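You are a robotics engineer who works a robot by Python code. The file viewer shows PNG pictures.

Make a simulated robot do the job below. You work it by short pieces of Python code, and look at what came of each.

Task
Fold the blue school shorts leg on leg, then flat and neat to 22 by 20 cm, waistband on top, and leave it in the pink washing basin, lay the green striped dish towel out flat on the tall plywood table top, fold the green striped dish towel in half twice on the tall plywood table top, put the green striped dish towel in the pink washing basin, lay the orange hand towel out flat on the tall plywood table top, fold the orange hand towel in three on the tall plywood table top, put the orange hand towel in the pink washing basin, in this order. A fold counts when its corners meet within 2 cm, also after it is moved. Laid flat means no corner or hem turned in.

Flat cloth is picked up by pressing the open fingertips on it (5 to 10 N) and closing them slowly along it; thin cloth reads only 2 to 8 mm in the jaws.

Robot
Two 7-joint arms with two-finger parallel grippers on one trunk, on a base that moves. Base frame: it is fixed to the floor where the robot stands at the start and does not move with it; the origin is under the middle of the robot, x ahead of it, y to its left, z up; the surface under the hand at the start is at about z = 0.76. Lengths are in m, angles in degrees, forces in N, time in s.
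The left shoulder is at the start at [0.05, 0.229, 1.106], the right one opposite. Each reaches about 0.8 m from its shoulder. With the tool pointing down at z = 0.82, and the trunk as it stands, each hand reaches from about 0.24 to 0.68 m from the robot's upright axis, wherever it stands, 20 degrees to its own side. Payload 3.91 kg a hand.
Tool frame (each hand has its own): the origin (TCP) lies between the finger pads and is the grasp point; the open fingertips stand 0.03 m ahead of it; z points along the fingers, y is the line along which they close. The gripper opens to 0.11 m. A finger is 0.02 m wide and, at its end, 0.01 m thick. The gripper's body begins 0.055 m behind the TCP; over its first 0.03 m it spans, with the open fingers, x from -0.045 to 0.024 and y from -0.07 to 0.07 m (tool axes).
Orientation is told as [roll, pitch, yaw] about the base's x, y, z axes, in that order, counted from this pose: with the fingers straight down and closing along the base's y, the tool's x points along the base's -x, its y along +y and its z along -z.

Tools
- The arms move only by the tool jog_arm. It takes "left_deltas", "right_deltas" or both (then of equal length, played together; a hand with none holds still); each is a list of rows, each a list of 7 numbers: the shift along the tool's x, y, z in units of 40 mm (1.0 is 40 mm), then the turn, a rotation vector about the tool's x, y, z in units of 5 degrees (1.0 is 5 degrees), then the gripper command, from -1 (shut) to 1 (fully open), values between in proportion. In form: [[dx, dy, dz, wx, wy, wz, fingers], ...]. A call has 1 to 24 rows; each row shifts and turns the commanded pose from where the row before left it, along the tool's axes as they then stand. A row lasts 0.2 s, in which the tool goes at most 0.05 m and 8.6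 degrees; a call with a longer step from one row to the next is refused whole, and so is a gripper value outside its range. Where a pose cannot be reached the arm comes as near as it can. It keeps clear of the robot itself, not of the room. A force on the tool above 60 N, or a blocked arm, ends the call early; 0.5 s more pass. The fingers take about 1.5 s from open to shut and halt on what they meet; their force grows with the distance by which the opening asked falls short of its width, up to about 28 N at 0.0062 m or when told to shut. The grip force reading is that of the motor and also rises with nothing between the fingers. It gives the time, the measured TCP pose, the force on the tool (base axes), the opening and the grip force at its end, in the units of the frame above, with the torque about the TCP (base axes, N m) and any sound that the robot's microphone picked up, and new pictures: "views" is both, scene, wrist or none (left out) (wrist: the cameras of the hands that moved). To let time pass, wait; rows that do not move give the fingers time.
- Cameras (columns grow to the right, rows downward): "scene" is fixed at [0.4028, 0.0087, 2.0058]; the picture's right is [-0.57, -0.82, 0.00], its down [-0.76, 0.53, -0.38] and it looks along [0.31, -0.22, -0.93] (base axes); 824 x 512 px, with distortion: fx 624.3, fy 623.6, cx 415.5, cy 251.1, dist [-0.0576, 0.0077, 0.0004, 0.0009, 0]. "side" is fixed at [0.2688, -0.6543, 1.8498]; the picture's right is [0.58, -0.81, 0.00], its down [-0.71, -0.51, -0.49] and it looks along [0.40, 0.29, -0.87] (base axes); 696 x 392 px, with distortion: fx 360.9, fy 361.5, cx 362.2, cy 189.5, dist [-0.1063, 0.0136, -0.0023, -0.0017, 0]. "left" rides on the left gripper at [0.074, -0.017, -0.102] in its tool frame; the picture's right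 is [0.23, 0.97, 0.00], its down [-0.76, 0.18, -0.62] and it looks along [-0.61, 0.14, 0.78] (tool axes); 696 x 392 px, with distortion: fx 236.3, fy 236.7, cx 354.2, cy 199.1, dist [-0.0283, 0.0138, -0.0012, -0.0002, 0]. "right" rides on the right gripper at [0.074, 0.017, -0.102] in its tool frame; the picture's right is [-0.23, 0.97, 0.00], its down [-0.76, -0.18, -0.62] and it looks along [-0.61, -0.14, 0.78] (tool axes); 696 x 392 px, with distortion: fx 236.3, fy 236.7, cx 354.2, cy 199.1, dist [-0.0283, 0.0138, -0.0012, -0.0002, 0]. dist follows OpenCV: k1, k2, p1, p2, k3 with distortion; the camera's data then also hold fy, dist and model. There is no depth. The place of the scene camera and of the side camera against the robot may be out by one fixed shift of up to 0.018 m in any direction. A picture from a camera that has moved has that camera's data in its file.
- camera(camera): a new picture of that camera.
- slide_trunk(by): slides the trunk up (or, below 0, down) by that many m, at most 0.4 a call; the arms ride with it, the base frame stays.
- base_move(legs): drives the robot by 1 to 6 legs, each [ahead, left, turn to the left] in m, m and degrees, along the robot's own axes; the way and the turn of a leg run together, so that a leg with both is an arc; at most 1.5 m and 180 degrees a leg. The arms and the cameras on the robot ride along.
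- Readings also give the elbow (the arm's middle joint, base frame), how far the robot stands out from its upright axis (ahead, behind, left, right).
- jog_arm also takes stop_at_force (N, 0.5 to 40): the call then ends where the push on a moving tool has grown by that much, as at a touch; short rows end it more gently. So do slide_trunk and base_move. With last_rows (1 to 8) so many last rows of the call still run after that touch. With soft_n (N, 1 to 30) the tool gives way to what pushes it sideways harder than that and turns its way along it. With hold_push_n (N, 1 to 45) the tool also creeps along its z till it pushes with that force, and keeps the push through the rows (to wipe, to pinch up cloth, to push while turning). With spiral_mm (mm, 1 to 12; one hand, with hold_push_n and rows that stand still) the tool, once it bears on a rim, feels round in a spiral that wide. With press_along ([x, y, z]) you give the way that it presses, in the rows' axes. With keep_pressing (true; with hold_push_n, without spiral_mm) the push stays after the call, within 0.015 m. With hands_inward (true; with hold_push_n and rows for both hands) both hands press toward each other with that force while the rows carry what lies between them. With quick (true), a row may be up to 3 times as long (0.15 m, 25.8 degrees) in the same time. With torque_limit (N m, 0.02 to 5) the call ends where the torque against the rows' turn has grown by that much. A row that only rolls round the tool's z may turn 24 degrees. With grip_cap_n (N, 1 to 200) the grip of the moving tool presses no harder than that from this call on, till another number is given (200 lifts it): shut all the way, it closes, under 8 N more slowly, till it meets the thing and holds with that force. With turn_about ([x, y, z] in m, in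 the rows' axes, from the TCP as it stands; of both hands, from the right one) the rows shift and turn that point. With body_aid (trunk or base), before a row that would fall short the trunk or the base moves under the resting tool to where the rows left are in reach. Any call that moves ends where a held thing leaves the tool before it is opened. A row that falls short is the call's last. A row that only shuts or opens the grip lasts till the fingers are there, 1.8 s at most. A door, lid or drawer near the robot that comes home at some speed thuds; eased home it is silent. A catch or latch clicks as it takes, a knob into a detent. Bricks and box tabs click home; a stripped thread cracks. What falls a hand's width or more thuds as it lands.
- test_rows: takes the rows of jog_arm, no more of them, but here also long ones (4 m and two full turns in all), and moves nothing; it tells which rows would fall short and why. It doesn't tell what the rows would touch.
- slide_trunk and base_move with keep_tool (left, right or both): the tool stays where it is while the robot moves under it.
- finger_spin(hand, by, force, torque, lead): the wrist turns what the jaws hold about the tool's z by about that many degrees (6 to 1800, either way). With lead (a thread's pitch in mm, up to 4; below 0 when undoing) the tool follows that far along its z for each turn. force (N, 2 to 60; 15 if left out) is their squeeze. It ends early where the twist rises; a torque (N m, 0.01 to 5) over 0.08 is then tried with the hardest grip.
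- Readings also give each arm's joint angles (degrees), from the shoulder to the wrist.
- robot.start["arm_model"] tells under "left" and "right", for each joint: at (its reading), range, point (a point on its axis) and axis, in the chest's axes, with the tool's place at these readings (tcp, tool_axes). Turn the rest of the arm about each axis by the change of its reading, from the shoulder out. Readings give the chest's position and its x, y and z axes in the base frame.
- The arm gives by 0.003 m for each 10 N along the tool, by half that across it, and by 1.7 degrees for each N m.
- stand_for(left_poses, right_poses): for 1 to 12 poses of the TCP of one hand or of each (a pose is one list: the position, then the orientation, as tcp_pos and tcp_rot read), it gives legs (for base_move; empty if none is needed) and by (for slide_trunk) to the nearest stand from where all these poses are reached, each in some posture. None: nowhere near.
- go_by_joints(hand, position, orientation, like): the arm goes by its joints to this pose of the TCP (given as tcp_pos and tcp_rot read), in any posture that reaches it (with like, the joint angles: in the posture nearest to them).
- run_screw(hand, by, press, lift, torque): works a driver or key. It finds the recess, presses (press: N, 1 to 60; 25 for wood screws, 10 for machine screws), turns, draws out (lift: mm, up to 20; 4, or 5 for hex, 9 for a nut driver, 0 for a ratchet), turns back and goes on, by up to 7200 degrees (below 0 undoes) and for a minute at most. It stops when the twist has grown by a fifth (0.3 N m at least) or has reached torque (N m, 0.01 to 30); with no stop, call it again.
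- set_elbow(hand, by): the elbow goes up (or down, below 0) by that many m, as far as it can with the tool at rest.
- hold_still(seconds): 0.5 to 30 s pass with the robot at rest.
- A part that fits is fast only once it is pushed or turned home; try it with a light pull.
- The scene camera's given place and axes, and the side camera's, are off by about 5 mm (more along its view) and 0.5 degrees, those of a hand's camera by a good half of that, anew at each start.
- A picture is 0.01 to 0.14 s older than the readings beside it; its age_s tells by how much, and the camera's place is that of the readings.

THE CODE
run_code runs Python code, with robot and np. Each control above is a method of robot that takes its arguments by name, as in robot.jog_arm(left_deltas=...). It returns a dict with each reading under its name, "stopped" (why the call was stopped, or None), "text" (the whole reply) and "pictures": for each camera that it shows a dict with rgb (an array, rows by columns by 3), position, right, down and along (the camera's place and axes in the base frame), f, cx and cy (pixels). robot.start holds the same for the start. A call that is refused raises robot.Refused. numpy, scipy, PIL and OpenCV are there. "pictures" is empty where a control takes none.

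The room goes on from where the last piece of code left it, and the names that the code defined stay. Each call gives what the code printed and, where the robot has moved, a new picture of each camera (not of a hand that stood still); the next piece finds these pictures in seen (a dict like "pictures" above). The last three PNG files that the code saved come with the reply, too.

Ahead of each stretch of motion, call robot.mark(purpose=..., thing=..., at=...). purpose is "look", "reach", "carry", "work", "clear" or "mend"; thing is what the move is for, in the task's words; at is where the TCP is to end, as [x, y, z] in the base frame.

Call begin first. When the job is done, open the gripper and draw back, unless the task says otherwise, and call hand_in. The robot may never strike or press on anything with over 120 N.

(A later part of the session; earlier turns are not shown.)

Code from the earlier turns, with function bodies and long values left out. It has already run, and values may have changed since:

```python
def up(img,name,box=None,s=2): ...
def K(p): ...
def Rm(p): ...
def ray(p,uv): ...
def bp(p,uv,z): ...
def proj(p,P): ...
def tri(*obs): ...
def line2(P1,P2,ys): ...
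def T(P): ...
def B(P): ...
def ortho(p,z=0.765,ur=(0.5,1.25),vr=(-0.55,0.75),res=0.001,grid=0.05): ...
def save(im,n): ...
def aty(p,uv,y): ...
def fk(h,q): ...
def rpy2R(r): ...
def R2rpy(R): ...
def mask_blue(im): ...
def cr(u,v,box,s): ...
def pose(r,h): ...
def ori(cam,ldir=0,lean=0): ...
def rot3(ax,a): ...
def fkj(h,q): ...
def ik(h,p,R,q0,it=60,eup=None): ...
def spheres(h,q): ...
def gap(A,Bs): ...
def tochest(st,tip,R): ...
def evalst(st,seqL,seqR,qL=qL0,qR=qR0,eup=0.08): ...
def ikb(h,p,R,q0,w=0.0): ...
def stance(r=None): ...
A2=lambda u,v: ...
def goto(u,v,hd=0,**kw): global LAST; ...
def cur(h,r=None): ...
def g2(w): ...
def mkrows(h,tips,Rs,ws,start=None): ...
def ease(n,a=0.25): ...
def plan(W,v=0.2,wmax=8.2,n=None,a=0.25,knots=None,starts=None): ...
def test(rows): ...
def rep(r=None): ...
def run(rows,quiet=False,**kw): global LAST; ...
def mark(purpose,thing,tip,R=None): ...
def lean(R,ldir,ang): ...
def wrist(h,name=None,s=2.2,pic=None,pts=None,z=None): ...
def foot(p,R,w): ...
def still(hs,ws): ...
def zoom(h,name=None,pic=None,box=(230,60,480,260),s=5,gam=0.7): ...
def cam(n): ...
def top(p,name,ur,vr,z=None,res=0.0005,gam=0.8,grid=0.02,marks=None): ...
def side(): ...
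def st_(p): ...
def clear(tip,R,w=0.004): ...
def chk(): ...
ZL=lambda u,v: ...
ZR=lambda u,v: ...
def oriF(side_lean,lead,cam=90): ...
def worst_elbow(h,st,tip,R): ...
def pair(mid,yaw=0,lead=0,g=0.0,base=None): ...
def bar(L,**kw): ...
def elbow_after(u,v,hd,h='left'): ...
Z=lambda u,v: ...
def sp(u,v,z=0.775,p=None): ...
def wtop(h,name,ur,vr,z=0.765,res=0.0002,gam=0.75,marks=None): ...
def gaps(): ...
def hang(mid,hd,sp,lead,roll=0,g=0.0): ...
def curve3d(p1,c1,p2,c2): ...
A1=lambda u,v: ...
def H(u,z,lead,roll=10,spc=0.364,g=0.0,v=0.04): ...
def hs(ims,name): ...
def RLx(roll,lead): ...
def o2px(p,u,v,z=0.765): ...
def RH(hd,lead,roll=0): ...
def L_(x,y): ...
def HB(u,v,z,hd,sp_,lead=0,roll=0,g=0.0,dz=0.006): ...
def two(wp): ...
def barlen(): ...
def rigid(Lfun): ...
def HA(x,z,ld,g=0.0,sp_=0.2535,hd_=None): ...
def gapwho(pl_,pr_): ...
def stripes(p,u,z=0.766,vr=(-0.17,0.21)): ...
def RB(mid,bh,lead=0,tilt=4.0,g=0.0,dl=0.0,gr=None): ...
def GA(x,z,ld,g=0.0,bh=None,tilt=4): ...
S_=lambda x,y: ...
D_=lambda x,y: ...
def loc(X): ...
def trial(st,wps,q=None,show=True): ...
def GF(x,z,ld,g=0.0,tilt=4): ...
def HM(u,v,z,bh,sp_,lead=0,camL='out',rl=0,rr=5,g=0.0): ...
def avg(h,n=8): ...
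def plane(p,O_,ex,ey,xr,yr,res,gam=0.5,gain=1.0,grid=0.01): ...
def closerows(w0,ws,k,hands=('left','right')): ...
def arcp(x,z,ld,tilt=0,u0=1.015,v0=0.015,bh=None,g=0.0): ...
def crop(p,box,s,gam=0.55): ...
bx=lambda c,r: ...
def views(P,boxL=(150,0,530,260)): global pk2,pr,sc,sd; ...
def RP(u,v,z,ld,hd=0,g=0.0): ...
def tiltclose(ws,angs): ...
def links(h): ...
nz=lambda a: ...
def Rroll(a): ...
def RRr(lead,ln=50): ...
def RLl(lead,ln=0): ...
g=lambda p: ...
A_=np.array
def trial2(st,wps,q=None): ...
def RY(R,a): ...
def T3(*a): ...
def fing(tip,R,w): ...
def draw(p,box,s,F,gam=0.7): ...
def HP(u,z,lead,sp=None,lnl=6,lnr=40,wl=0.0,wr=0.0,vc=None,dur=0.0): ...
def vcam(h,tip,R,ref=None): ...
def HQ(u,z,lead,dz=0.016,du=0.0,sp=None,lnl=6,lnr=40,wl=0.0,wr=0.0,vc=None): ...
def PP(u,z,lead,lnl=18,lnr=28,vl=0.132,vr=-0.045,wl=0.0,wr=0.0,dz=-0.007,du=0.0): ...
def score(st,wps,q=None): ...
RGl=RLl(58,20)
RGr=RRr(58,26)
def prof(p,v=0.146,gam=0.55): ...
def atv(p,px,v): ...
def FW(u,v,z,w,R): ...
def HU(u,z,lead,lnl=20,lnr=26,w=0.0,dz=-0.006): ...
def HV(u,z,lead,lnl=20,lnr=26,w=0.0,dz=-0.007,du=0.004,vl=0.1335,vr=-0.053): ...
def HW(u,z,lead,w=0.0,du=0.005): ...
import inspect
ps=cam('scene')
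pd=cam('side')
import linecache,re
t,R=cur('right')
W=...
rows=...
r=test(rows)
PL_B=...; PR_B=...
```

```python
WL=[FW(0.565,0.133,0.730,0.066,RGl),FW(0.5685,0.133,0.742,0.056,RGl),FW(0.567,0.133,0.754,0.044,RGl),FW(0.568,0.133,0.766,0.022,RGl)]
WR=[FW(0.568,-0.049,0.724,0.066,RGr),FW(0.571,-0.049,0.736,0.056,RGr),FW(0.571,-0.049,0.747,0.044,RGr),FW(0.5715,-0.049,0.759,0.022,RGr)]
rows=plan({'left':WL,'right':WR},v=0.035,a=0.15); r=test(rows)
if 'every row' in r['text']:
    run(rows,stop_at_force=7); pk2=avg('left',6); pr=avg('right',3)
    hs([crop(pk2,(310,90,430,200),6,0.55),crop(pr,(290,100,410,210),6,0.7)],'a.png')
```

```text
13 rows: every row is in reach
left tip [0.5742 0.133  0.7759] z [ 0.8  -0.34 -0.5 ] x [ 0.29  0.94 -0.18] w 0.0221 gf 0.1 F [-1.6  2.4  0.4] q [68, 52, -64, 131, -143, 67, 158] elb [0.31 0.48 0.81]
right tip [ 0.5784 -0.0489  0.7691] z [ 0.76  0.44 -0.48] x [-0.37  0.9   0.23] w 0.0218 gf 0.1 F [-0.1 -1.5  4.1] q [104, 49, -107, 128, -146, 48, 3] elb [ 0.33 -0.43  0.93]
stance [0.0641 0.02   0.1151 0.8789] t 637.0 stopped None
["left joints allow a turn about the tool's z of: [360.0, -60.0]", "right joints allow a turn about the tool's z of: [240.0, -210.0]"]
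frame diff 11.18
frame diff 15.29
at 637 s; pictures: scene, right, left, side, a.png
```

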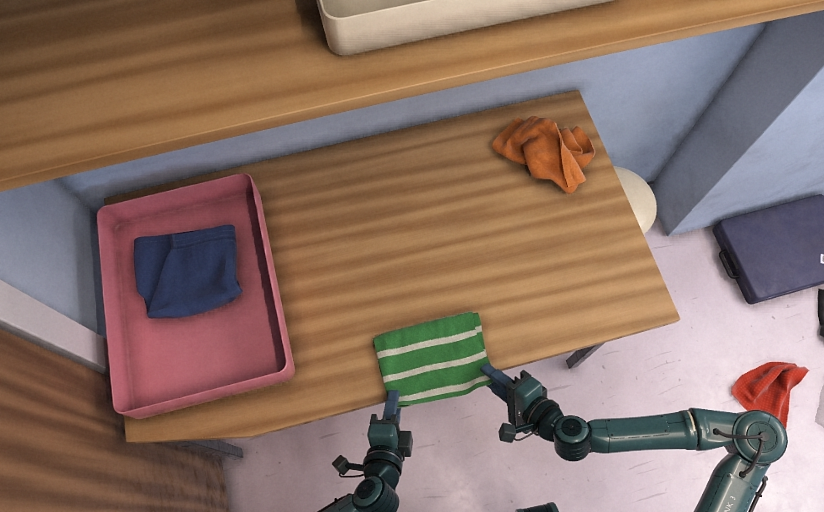

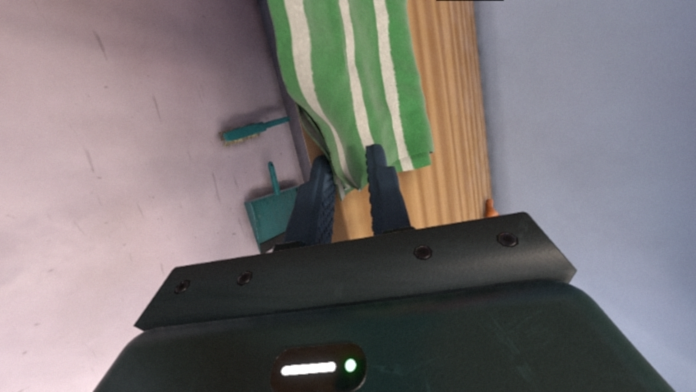

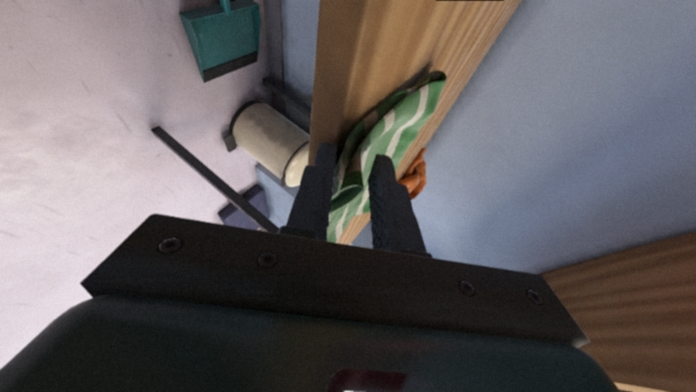

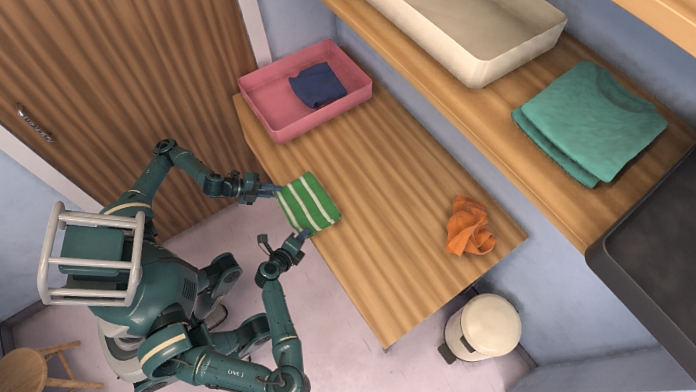

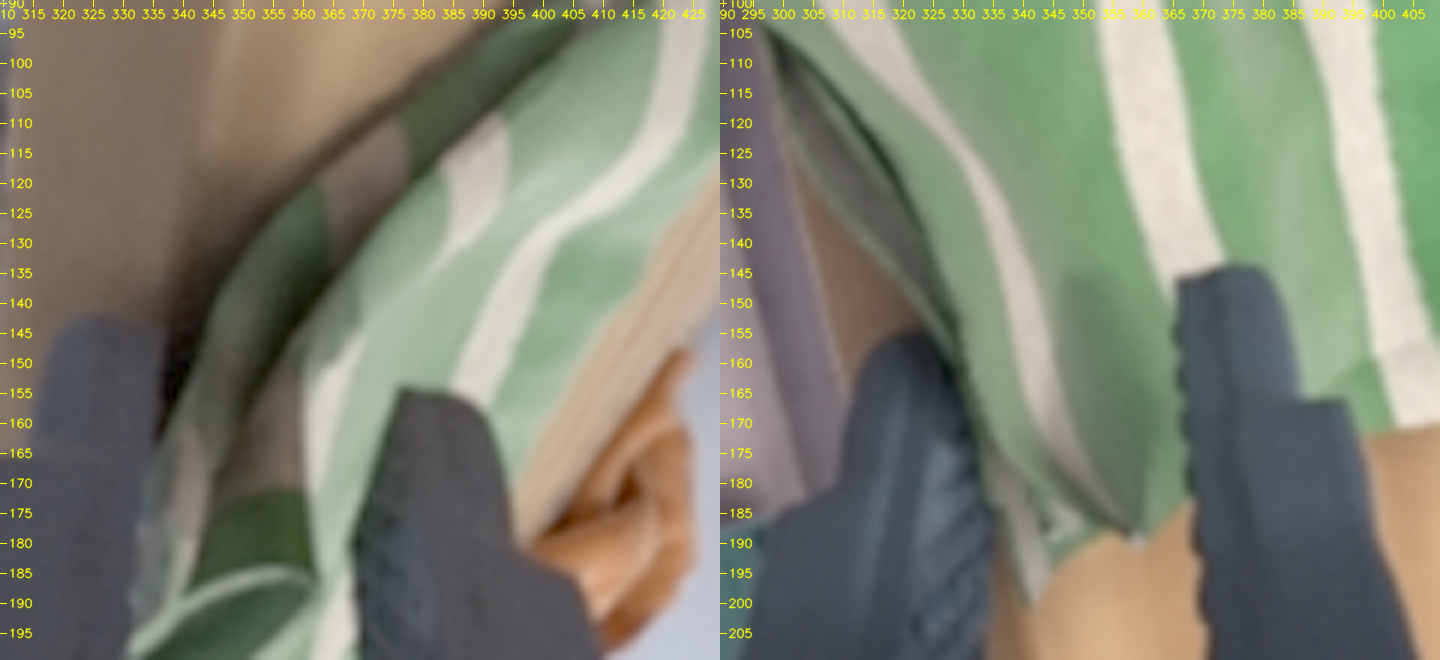

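```python
rows=plan({'left':[FW(0.570,0.1335,0.770,0.0,RGl)],'right':[FW(0.574,-0.049,0.763,0.0,RGr)]},n=6,a=0.1); run(rows,quiet=True); run(still(['left','right'],[0.0,0.0]))
pk2=avg('left',4); pr=avg('right',2)
hs([crop(pk2,(310,90,430,200),6,0.55),crop(pr,(290,100,410,210),6,0.7)],'a.png')
top(avg('scene',3),'b.png',(0.62,1.14),(0.28,0.70),res=0.0006,z=0.795)
```

```text
left tip [0.5696 0.1332 0.7697] z [ 0.8  -0.34 -0.49] x [ 0.29  0.94 -0.18] w 0.0044 gf 27.6 F [-1.6  2.4  1.3] q [67, 53, -65, 132, -144, 67, 159] elb [0.3  0.49 0.81]
right tip [ 0.5734 -0.0496  0.7633] z [ 0.76  0.44 -0.47] x [-0.38  0.9   0.23] w 0.0044 gf 24.5 F [ 0.7 -0.9  7.3] q [103, 50, -107, 129, -149, 48, 4] elb [ 0.33 -0.43  0.92]
stance [0.0639 0.02   0.1132 0.8789] t 639.1 stopped None
["left joints allow a turn about the tool's z of: [360.0, -60.0]", "right joints allow a turn about the tool's z of: [240.0, -210.0]"]
frame diff 4.0
frame diff 9.77
frame diff 1.62
at 639 s; pictures: scene, right, left, side, a.png, b.png
```

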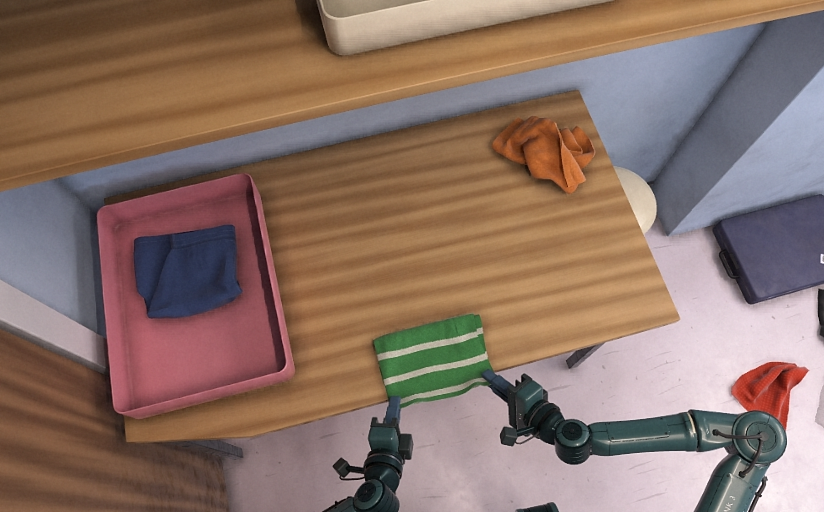

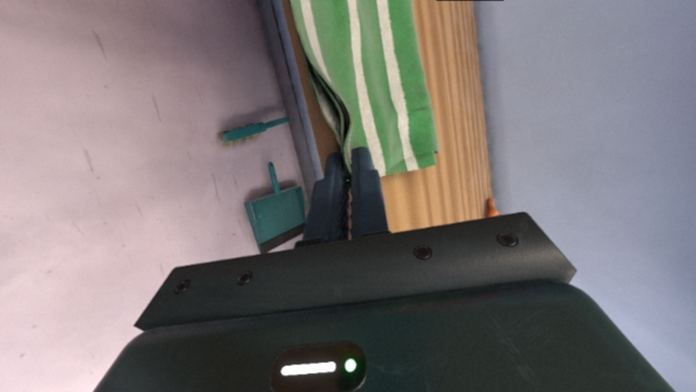

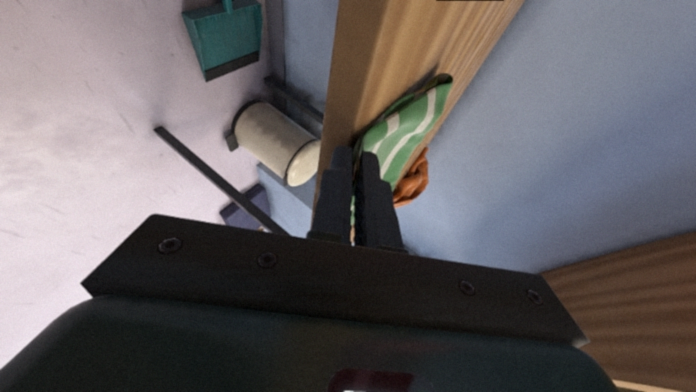

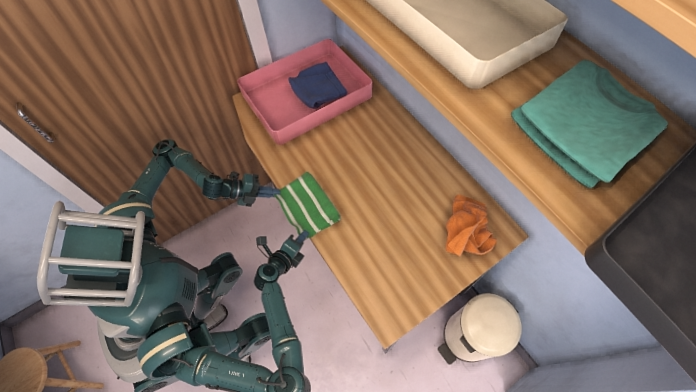

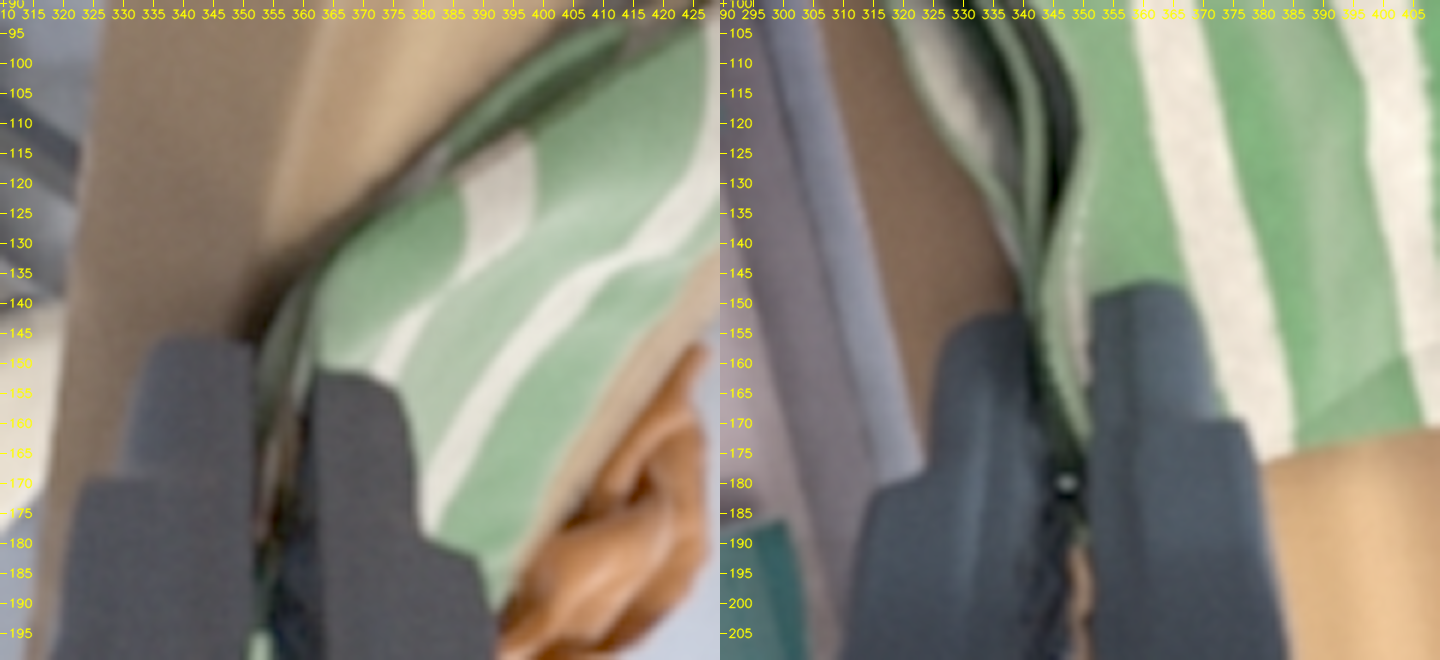

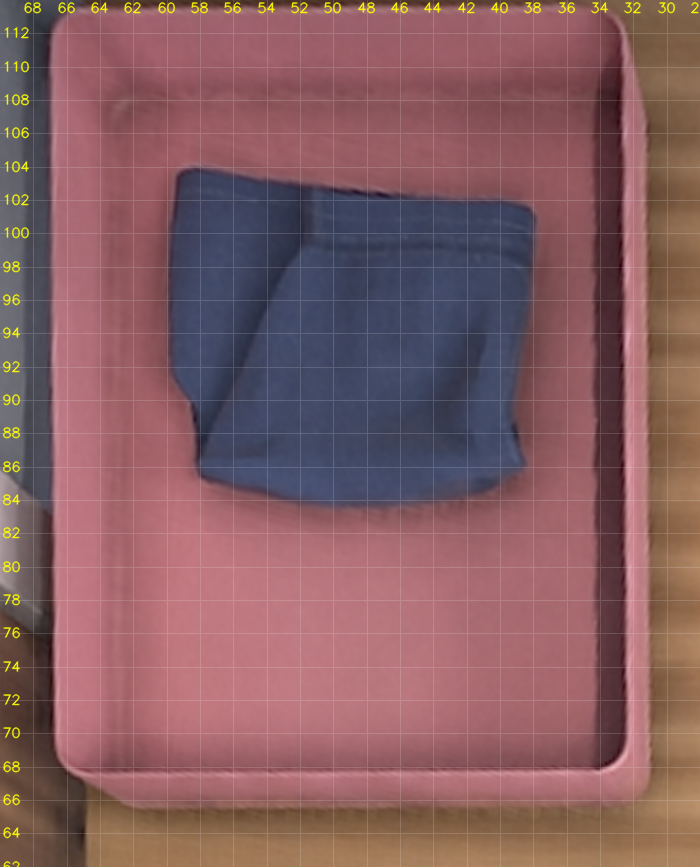

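```python
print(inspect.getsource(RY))
def HB(s,z,lead,lnl=0,lnr=10,w=0.0,psi=8,o=(0.905,0.397)):
    c,sn=np.cos(np.radians(psi)),np.sin(np.radians(psi)); e=A_([c,sn,0]); f=A_([-sn,c,0])
    r=A_([o[0],o[1],z])+e*s; l=r+f*0.181-e*0.004+[0,0,0.006]
    return (l,RY(RLl(lead,lnl),psi),w),(r,RY(RRr(lead,lnr),psi),w)
wps=[HB(0.07,1.02,30),HB(0.11,0.925,30),HB(0.06,0.87,36),HB(0.02,0.825,42),HB(0,0.803,45),HB(-0.04,0.81,42),HB(-0.06,0.90,30)]
for st in ([0.39,0.122,24,1.08],[0.36,0.14,20,1.08],[0.39,0.122,24,1.03],[0.36,0.122,28,1.06]):
    print(st); trial2(st,wps,q=(A_([70,20,-70,70,-100,70,130.]),A_([90,10,-100,70,-100,50,-20.]))); print([np.round(worst_elbow('left',st,w[0][0],w[0][1]),2).tolist() for w in wps])
ks=sorted([k for k in linecache.cache if re.match(r'code\d+$',k)],key=lambda s:int(s[4:]))
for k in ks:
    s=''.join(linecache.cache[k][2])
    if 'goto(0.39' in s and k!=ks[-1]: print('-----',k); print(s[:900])
```

```text
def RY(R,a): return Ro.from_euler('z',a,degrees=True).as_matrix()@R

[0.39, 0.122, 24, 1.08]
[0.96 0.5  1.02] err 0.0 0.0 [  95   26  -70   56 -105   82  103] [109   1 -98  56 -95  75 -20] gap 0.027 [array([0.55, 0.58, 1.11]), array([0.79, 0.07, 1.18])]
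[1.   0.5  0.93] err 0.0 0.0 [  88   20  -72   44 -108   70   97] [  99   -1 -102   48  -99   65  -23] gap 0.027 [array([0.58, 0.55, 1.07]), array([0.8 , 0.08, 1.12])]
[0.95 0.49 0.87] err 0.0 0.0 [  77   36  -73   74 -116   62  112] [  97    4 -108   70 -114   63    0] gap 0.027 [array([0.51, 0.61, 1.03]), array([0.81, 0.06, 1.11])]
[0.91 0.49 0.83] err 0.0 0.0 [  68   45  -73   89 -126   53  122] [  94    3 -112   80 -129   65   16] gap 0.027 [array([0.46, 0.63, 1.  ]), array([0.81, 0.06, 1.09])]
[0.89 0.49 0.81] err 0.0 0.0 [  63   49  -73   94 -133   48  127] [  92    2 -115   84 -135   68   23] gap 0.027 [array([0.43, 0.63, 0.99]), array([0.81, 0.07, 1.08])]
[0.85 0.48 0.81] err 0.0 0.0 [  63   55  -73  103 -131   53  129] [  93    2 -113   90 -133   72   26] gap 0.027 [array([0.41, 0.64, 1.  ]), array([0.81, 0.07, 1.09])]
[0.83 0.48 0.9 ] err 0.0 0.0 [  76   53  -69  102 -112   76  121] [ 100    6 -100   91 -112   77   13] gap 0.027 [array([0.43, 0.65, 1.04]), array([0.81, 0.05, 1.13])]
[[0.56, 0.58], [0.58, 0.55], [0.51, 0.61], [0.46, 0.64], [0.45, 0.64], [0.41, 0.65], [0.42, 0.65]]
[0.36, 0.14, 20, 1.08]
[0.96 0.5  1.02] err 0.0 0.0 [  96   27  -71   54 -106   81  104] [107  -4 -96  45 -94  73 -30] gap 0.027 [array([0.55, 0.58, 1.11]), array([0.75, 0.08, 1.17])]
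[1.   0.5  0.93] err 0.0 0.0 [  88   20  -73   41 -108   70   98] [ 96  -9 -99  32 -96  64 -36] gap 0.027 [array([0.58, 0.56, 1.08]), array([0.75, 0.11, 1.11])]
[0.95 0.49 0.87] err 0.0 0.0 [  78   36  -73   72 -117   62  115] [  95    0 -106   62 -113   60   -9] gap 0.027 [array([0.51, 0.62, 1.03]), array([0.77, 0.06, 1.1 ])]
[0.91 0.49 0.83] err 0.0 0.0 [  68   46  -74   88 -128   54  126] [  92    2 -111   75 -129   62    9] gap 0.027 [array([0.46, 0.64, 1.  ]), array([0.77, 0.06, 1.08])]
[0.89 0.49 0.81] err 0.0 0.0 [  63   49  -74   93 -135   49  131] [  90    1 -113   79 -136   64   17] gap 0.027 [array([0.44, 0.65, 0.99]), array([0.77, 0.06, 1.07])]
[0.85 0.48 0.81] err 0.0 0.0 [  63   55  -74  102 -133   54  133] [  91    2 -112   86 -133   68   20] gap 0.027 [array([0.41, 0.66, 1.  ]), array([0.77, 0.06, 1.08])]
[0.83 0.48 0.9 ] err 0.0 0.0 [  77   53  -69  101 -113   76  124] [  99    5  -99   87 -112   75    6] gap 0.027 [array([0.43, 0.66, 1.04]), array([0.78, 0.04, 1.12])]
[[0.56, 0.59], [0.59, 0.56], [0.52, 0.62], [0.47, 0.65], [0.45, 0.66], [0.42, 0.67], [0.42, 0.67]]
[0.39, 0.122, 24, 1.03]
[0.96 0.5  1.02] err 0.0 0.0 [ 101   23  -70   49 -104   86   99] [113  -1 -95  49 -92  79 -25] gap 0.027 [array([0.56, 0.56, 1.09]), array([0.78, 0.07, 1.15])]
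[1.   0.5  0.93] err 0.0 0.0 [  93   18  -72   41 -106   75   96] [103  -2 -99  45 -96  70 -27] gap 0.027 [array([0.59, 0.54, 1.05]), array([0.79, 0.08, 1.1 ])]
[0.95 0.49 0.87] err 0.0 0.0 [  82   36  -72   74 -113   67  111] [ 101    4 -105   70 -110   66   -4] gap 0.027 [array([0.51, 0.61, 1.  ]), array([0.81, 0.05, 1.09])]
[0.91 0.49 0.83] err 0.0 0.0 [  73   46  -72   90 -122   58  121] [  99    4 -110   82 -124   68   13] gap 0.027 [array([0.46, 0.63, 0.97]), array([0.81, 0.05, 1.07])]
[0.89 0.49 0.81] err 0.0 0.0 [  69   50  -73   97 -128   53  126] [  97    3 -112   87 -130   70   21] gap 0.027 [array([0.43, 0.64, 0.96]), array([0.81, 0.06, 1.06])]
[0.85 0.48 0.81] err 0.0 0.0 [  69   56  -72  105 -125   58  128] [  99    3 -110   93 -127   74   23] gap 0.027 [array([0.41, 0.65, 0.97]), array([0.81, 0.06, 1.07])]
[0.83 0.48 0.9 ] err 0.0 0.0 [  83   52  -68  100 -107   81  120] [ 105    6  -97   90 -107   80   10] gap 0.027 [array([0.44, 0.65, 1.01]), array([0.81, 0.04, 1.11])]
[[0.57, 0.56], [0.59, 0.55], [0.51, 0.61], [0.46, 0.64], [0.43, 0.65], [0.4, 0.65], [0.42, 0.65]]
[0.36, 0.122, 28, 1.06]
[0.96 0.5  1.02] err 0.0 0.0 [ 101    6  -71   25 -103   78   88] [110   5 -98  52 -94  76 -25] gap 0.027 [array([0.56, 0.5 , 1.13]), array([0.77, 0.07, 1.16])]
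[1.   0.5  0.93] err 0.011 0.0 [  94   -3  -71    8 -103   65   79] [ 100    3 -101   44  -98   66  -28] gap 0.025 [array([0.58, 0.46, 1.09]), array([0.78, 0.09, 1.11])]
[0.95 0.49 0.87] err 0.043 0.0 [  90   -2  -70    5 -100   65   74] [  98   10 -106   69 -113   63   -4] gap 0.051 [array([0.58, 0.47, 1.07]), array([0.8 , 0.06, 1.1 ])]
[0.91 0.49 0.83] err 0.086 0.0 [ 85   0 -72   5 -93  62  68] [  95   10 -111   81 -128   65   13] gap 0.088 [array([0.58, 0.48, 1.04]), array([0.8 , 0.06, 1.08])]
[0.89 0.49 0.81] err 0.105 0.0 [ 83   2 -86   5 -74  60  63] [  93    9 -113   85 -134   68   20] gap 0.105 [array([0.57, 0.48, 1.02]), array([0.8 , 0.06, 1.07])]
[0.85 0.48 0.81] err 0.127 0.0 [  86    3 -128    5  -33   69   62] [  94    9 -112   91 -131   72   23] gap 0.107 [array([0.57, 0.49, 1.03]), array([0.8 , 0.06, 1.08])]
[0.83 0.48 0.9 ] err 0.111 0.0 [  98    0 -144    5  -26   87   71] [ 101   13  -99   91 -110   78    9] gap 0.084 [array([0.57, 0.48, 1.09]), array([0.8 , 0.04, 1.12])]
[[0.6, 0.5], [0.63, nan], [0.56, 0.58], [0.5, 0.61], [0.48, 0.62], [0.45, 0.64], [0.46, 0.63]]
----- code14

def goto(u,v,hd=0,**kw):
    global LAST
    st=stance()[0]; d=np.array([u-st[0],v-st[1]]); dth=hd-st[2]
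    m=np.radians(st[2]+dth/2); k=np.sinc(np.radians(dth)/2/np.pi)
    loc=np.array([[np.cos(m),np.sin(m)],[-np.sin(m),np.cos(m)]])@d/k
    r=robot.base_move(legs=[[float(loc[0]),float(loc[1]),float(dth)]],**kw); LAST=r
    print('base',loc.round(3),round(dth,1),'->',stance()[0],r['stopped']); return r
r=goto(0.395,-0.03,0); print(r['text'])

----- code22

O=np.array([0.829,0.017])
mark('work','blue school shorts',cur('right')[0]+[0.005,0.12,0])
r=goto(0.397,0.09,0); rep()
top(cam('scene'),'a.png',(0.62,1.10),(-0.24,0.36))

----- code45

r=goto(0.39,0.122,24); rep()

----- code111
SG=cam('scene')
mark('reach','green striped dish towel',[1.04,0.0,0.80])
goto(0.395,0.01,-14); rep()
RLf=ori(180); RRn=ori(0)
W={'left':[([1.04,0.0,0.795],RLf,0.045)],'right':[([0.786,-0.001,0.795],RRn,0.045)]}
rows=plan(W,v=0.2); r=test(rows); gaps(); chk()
at 639 s; pictures: none, as the robot has not moved
```

```python
def HB(s,z,lead,lnl=2,lnr=14,w=0.0,psi=8,o=(0.905,0.399),dv=0):
    c,sn=np.cos(np.radians(psi)),np.sin(np.radians(psi)); e=A_([c,sn,0]); f=A_([-sn,c,0])
    r=A_([o[0],o[1]+dv,z])+e*s; l=r+f*0.180-e*0.004+[0,0,0.006]
    return (l,RY(RLl(lead,lnl),psi),w),(r,RY(RRr(lead,lnr),psi),w)
STB=[0.39,0.10,24,1.09]
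wps=[HB(0.07,1.02,30),HB(0.11,0.925,30),HB(0.06,0.87,36),HB(0.02,0.825,42),HB(0,0.803,45),HB(-0.04,0.81,42),HB(-0.04,0.90,30,dv=-0.03)]
trial2(STB,wps,q=(A_([70,20,-70,70,-100,70,130.]),A_([90,10,-100,70,-100,50,-20.])))
def rel(wp,sfrom,sto):
    out=[]
    for t,R,w in wp:
        a=sto[2]-sfrom[2]; d=RY(np.eye(3),a)@(t-A_([sfrom[0],sfrom[1],sfrom[3]])); out.append((d+A_([sto[0],sto[1],sto[3]]),RY(R,a),w))
    return tuple(out)
rows=plan(two([HV(0.578,0.795,53,19,25,vr=-0.049),HV(0.605,0.84,44,16,23,vr=-0.048)]),v=0.10); r=test(rows)
if 'every row' in r['text']:
    mark('carry','green striped dish towel',HB(0,0.803,45)[1][0],HB(0,0.803,45)[1][1]); run(rows,quiet=True)
    LAST=robot.slide_trunk(by=1.09-stance()[0][3]); st=stance()[0]
    wp=rel(HB(0.05,1.03,30,6,16),STB,st); print(wp[0][0],wp[1][0])
    rows=plan(two([wp]),v=0.12,a=0.3); barlen(); gaps(); chk(); r=test(rows)
    if 'every row' in r['text']: run(rows)
```

```text
[0.96 0.5  1.02] err 0.0 0.0 [  94   27  -69   52 -103   80   97] [107  -1 -97  53 -95  70 -22] gap 0.042 [array([0.55, 0.56, 1.12]), array([0.79, 0.05, 1.18])]
[1.   0.5  0.93] err 0.0 0.0 [  87   19  -70   37 -105   69   90] [  96   -4 -101   43  -99   61  -26] gap 0.042 [array([0.58, 0.53, 1.08]), array([0.79, 0.07, 1.12])]
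[0.95 0.5  0.87] err 0.0 0.0 [  76   36  -71   69 -112   60  105] [  94    2 -107   66 -116   58   -2] gap 0.042 [array([0.51, 0.59, 1.03]), array([0.81, 0.05, 1.11])]
[0.91 0.49 0.83] err 0.0 0.0 [  66   46  -71   84 -121   50  114] [  91    1 -111   76 -132   61   15] gap 0.042 [array([0.45, 0.61, 1.  ]), array([0.81, 0.05, 1.09])]
[0.89 0.49 0.81] err 0.0 0.0 [  61   50  -71   89 -127   44  119] [  89    0 -114   79 -139   64   22] gap 0.042 [array([0.43, 0.61, 0.99]), array([0.8 , 0.05, 1.07])]
[0.85 0.48 0.81] err 0.0 0.0 [  61   56  -71   98 -126   48  121] [  90    0 -112   86 -136   68   25] gap 0.042 [array([0.4 , 0.62, 1.  ]), array([0.81, 0.05, 1.08])]
[0.85 0.45 0.9 ] err 0.0 0.0 [  75   50  -69   97 -111   74  119] [  98   10 -100   92 -115   72   11] gap 0.042 [array([0.44, 0.62, 1.04]), array([0.82, 0.  , 1.13])]
5 rows: every row is in reach
[0.7496 0.2453 1.0367] [0.7042 0.0711 1.0307]
bar 0.1794 0.1818
gap min 0.057 ik err 0.0 end q [  92.   30.  -62.   57. -103.   84.   96.] [ 112.    2. -103.   60.  -89.   67.  -17.]
left body over table 0.296 to basin 0.191 top 1.283
right body over table 0.277 to basin 0.292 top 1.271
9 rows: every row is in reach
left tip [0.75   0.2445 1.0377] z [ 0.45 -0.24 -0.86] x [ 0.32  0.94 -0.09] w 0.0041 gf 27.4 F [-1.2  1.2 -0.5] q [92, 30, -63, 57, -103, 84, 96] elb [0.39 0.39 1.11]
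right tip [0.7046 0.0713 1.0327] z [ 0.53  0.14 -0.83] x [0.13 0.96 0.24] w 0.0044 gf 24.5 F [-0.4  0.1  2.2] q [112, 2, -102, 60, -89, 67, -18] elb [ 0.4 -0.2  1.2]
stance [0.0641 0.0199 0.1132 1.0907] t 647.8 stopped None
["left joints allow a turn about the tool's z of: [270.0, -80.0]", "right joints allow a turn about the tool's z of: [190.0, -150.0]"]
at 648 s; pictures: scene, right, left, side
```

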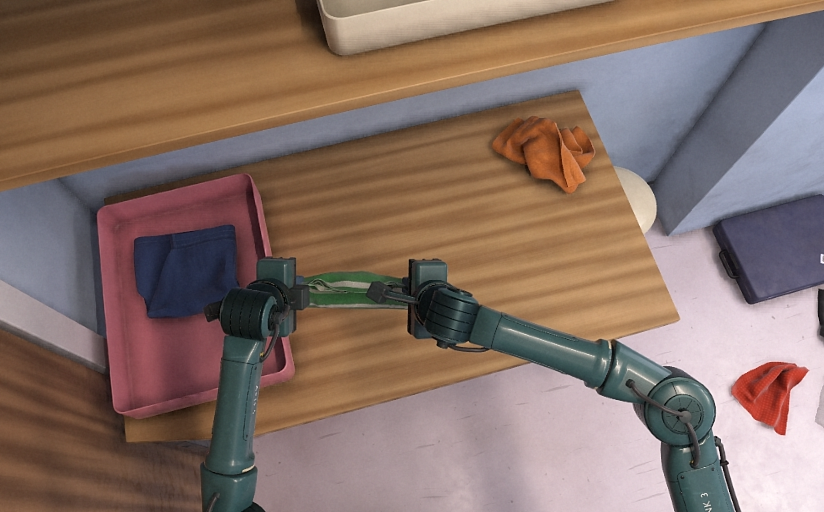

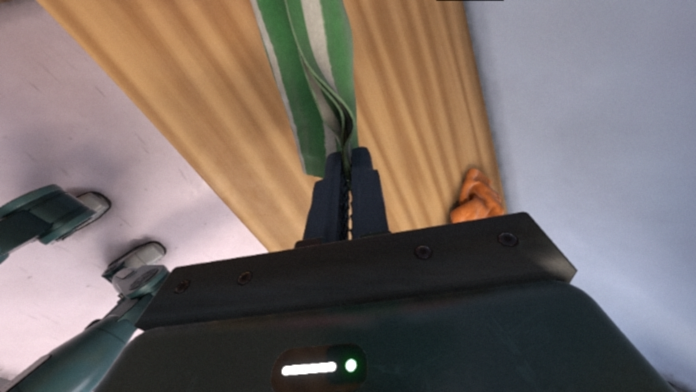

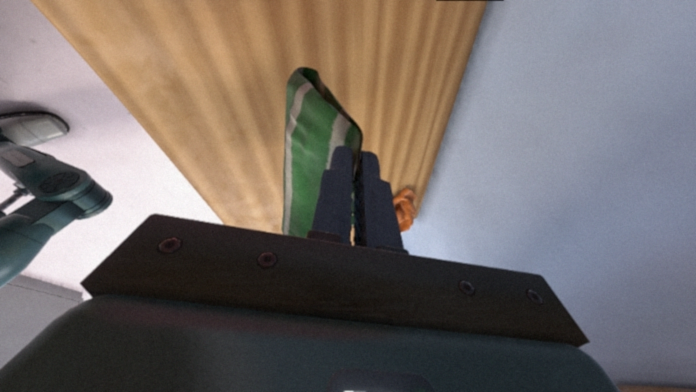

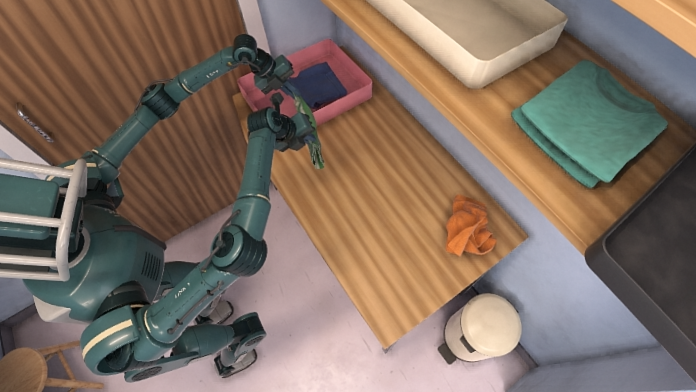

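```python
goto(0.39,0.10,24); rep()
pk2=avg('left',4); pr=avg('right',2)
save(np.vstack([(255*(pk2['rgb']/255)**0.7).astype(np.uint8),pr['rgb'].astype(np.uint8)]),'a.png')
```

```text
base [0.338 0.01 ] 23.9 -> [ 0.3931  0.0982 23.3112  1.0909] stopped in leg 1: the robot was blocked (the scanner: something stands in an arm's way); the commanded pose is now the measured one
left tip [0.9348 0.5745 1.0382] z [ 0.51 -0.04 -0.86] x [-0.07  0.99 -0.09] w 0.0041 gf 27.3 F [-1.8  0.8 -0.3] q [92, 30, -63, 56, -103, 84, 96] elb [0.55 0.57 1.11]
right tip [0.9613 0.3974 1.0326] z [ 0.44  0.34 -0.83] x [-0.26  0.93  0.24] w 0.0044 gf 24.1 F [-0.5  0.1  1.9] q [112, 2, -102, 60, -89, 67, -18] elb [0.79 0.03 1.2 ]
stance [ 0.3931  0.0982 23.3112  1.0909] t 655.7 stopped stopped in leg 1: the robot was blocked (the scanner: something stands in an arm's way); the commanded pose is now the measured one
['stops so far: 1', "stopped in leg 1: the robot was blocked (the scanner: something stands in an arm's way); the commanded pose is now the measured one"]
frame diff 4.41
frame diff 5.9
at 656 s; pictures: scene, right, left, side, a.png
```

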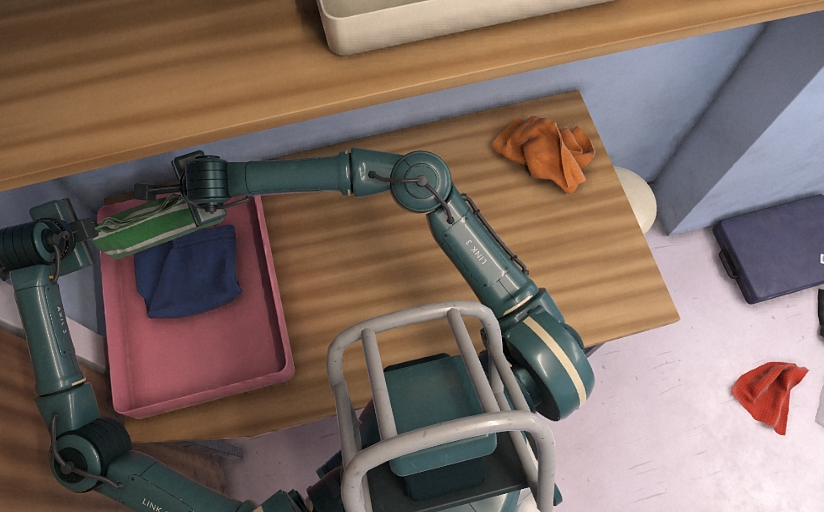

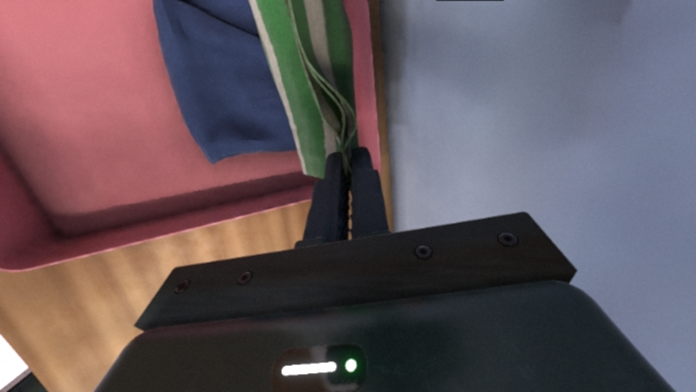

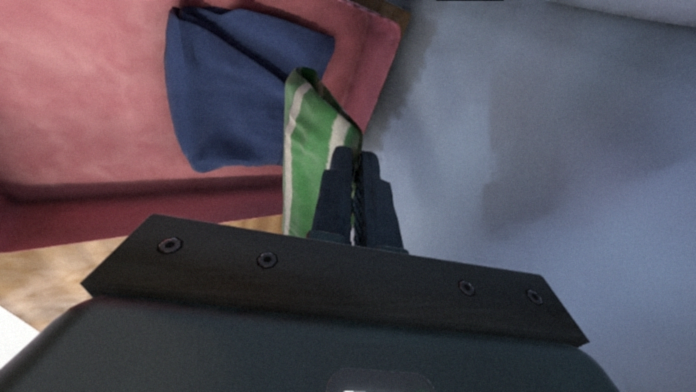

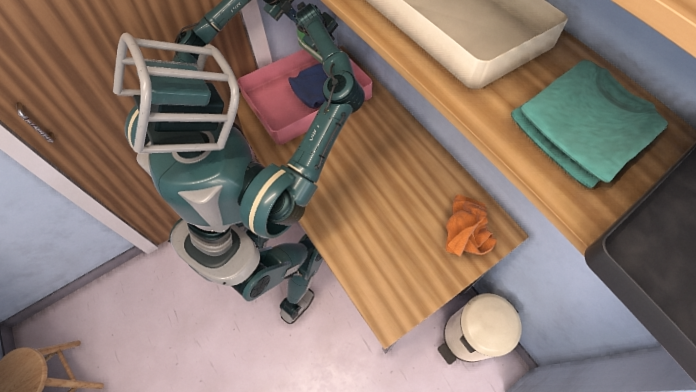

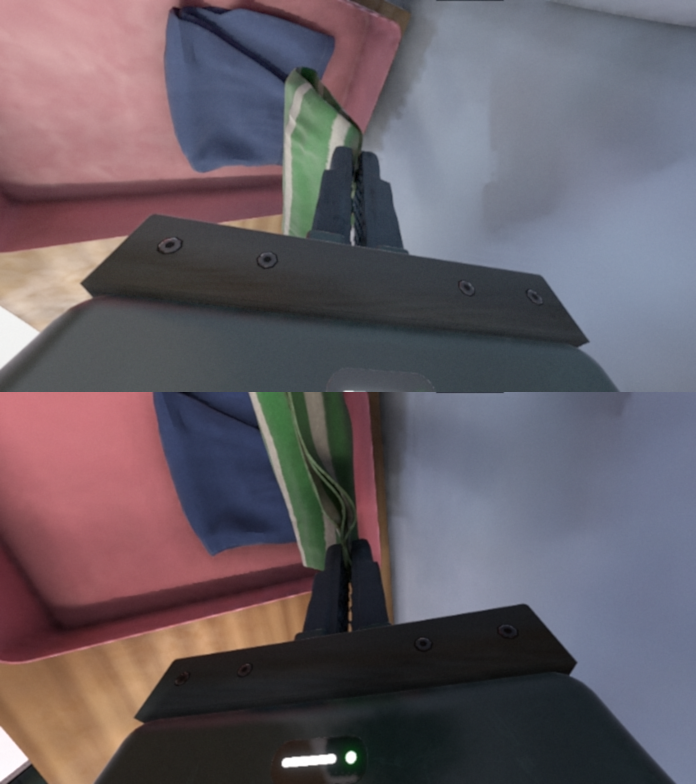

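```python
hs([crop(ps,(0,160,140,460),3,0.7)],'a.png'); hs([crop(pd,(200,0,340,130),7,0.7)],'b.png')
def az(p,px):
    o,d=ray(p,px); o=T(o); d=T(d); return o[:2],d[:2]/np.linalg.norm(d[:2])
def vline(a,b):
    (o1,d1),(o2,d2)=a,b; s=np.linalg.solve(np.c_[d1,-d2],o2-o1); return o1+d1*s[0]
print('frame far',vline(az(ps,(50,308)),az(pd,(265,20))),'frame near',vline(az(ps,(50,347)),az(pd,(247,20))))
print('room corner',vline(az(ps,(80,195)),az(pd,(325,20))))
```

```text
frame far [0.8624 0.7059] frame near [0.7988 0.7236]
room corner [1.0884 0.6415]
at 656 s; pictures: a.png, b.png
```

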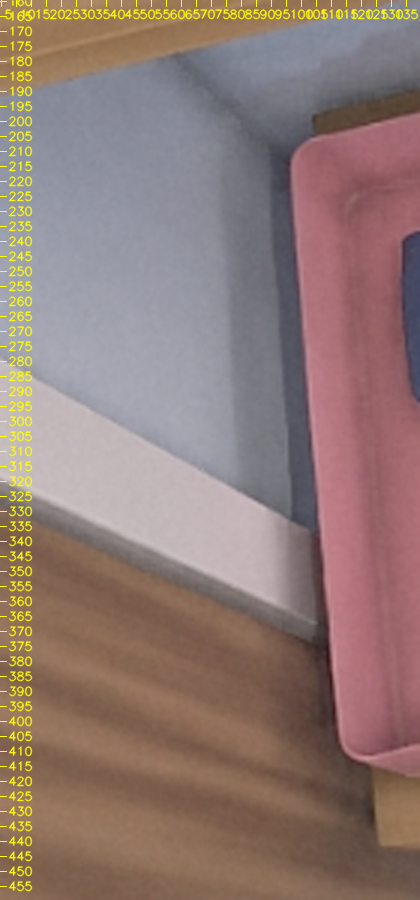

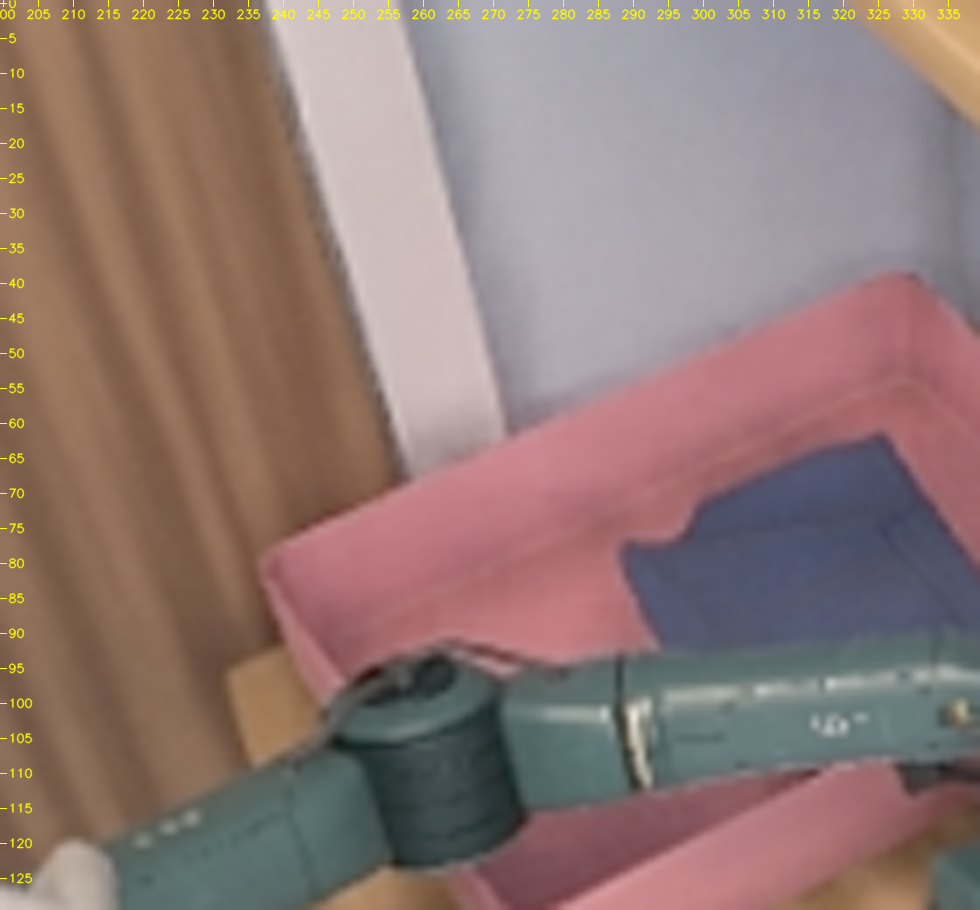

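```python
for a,b,n in (((12,286),(257,2),'far edge'),((104,337),(271.5,60),'far edge low'),((12,323),(238,2),'near edge'),((104,369),(258,66),'near low')):
    print(n,vline(az(ps,a),az(pd,b)))
print('corner',vline(az(ps,(60,180)),az(pd,(334,25))))
print('cam now',T(pk2['position']))
for w in [HB(0.11,0.925,30),HB(0.06,0.87,36),HB(0.02,0.825,42),HB(0,0.803,45),HB(-0.04,0.81,42)]:
    print(T(vcam('left',w[0][0],w[0][1])['position']).round(3))
print(LAST['text'])
```

```text
far edge [0.8413 0.6798]
far edge low [0.8384 0.6763]
near edge [0.7728 0.6724]
near low [0.7801 0.6921]
corner [1.1607 0.6988]
cam now [0.848  0.6508 1.1377]
[0.895 0.659 1.035]
[0.836 0.65  0.971]
[0.787 0.643 0.916]
[0.763 0.64  0.888]
[0.727 0.635 0.901]
time_s: 655.7
left_tcp_pos: [1.0606, 0.2283, 1.064]
left_tcp_rot: [30.2, -5.1, -105.7]
left_force: [-1.4, 1.4, -0.3]
left_moment: [-0.25, -0.19, -0.13]
left_width: 0.0041
left_finger_force: 27.3
left_joint angles: [91.9, 30.0, -62.7, 56.5, -103.0, 83.7, 96.3]
left_elbow: [0.7068, 0.346, 1.109]
right_tcp_pos: [1.0234, 0.0414, 1.0576]
right_tcp_rot: [30.7, 14.0, -94.3]
right_force: [-0.4, 0.3, 1.9]
right_moment: [0.02, 0.05, -0.01]
right_width: 0.0044
right_finger_force: 24.1
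right_joint angles: [111.6, 1.6, -102.4, 59.7, -89.0, 66.8, -17.8]
right_elbow: [0.755, -0.2391, 1.201]
trunk travel left (down, up): [-0.311, 0.192]
robot x, y, heading: [0.4044, -0.042, 3.7]
stands out: [0.7, 0.3, 0.44, 0.3]
chest position: [0.403, -0.0415, 1.0909]
chest axes: [[0.9982, 0.0595, 0.0], [-0.0595, 0.9982, 0.0], [0.0, 0.0, 1.0]]
stops so far: 1
stopped in leg 1: the robot was blocked (the scanner: something stands in an arm's way); the commanded pose is now the measured one
at 656 s; pictures: none, as the robot has not moved
```

```python
def HB(s,z,lead,lnl=-4,lnr=14,w=0.0,psi=10,o=(0.908,0.395),dv=0):
    c,sn=np.cos(np.radians(psi)),np.sin(np.radians(psi)); e=A_([c,sn,0]); f=A_([-sn,c,0])
    r=A_([o[0],o[1]+dv,z])+e*s; l=r+f*0.180-e*0.004+[0,0,0.006]
    return (l,RY(RLl(lead,lnl),psi),w),(r,RY(RRr(lead,lnr),psi),w)
def body(t,R): return A_([t+R@A_([x,y,z-0.03]) for x in(-0.045,0.024) for y in(-0.07,0.07) for z in(-0.055,-0.085)])
WPS=[HB(0.075,0.99,30,dv=-0.008),HB(0.11,0.945,30,dv=-0.004),HB(0.06,0.875,36),HB(0.02,0.828,42),HB(0,0.806,45),HB(-0.04,0.812,42)]
for w in WPS:
    b=body(*w[1][:2]); lo=b[b[:,2]<0.86]; bl=body(*w[0][:2]); lol=bl[bl[:,2]<0.86]
    print(T(vcam('left',w[0][0],w[0][1])['position']).round(3),'R low',(lo[:,1].min().round(3),lo[:,2].min().round(3),lo[:,0].min().round(3)) if len(lo) else None,'L low',(lol[:,1].max().round(3),lol[:,2].min().round(3),lol[:,0].min().round(3)) if len(lol) else None)
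trial2(stance()[0],WPS)
rows=plan(two(WPS),v=0.08); r=test(rows)
rows=plan(two(WPS[:2]),v=0.08,a=0.3); r=test(rows)
if 'every row' in r['text']:
    run(rows,stop_at_force=6); pk2=avg('left',4); pr=avg('right',2)
```

```text
[0.854 0.626 1.106] R low None L low None
[0.888 0.636 1.061] R low None L low None
[0.828 0.629 0.982] R low None L low None
[0.779 0.621 0.924] R low (np.float64(0.307), np.float64(0.834), np.float64(0.818)) L low (np.float64(0.574), np.float64(0.848), np.float64(0.781))
[0.754 0.616 0.897] R low (np.float64(0.304), np.float64(0.807), np.float64(0.778)) L low (np.float64(0.57), np.float64(0.82), np.float64(0.74))
[0.72  0.61  0.908] R low (np.float64(0.297), np.float64(0.818), np.float64(0.741)) L low (np.float64(0.563), np.float64(0.832), np.float64(0.703))
[0.96 0.49 0.99] err 0.0 0.0 [  90   28  -69   61 -114   81  108] [ 107    0 -104   56  -91   64  -22] gap 0.027 [array([0.56, 0.56, 1.1 ]), array([0.8 , 0.04, 1.18])]
[1.   0.5  0.95] err 0.0 0.0 [  87   22  -70   47 -115   73  102] [ 100   -4 -105   42  -91   60  -30] gap 0.027 [array([0.58, 0.53, 1.08]), array([0.79, 0.07, 1.14])]
[0.95 0.49 0.88] err 0.0 0.0 [  75   37  -70   75 -123   65  116] [  98    0 -112   66 -110   54   -3] gap 0.027 [array([0.51, 0.59, 1.03]), array([0.81, 0.04, 1.13])]
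[0.91 0.49 0.83] err 0.0 0.0 [  65   46  -71   89 -133   56  127] [  95    0 -117   77 -128   56   16] gap 0.027 [array([0.46, 0.6 , 1.  ]), array([0.81, 0.05, 1.11])]
[0.89 0.48 0.81] err 0.0 0.0 [  60   50  -71   95 -140   52  132] [  92   -1 -119   80 -136   59   24] gap 0.027 [array([0.43, 0.61, 0.99]), array([0.8 , 0.05, 1.09])]
[0.85 0.48 0.82] err 0.0 0.0 [  59   55  -71  103 -138   56  133] [  94   -1 -117   87 -133   63   27] gap 0.027 [array([0.41, 0.62, 1.  ]), array([0.81, 0.05, 1.1 ])]
25 rows: every row is in reach
8 rows: every row is in reach
left tip [0.9807 0.5865 0.9511] z [ 0.48  0.16 -0.86] x [-0.21  0.98  0.06] w 0.0041 gf 27.2 F [-1.4 -0.1 -0.2] q [87, 22, -70, 47, -115, 73, 102] elb [0.58 0.53 1.08]
right tip [1.0162 0.4098 0.9446] z [ 0.44  0.32 -0.84] x [-0.29  0.93  0.21] w 0.0044 gf 24.5 F [-0.3  1.3  1.6] q [100, -4, -105, 42, -91, 60, -30] elb [0.79 0.07 1.14]
stance [ 0.393   0.0981 23.3112  1.0909] t 660.4 stopped None
["left joints allow a turn about the tool's z of: [270.0, -70.0]", "right joints allow a turn about the tool's z of: [200.0, -140.0]", 'stops so far: 1']
frame diff 9.12
frame diff 5.42
at 661 s; pictures: scene, right, left, side
```

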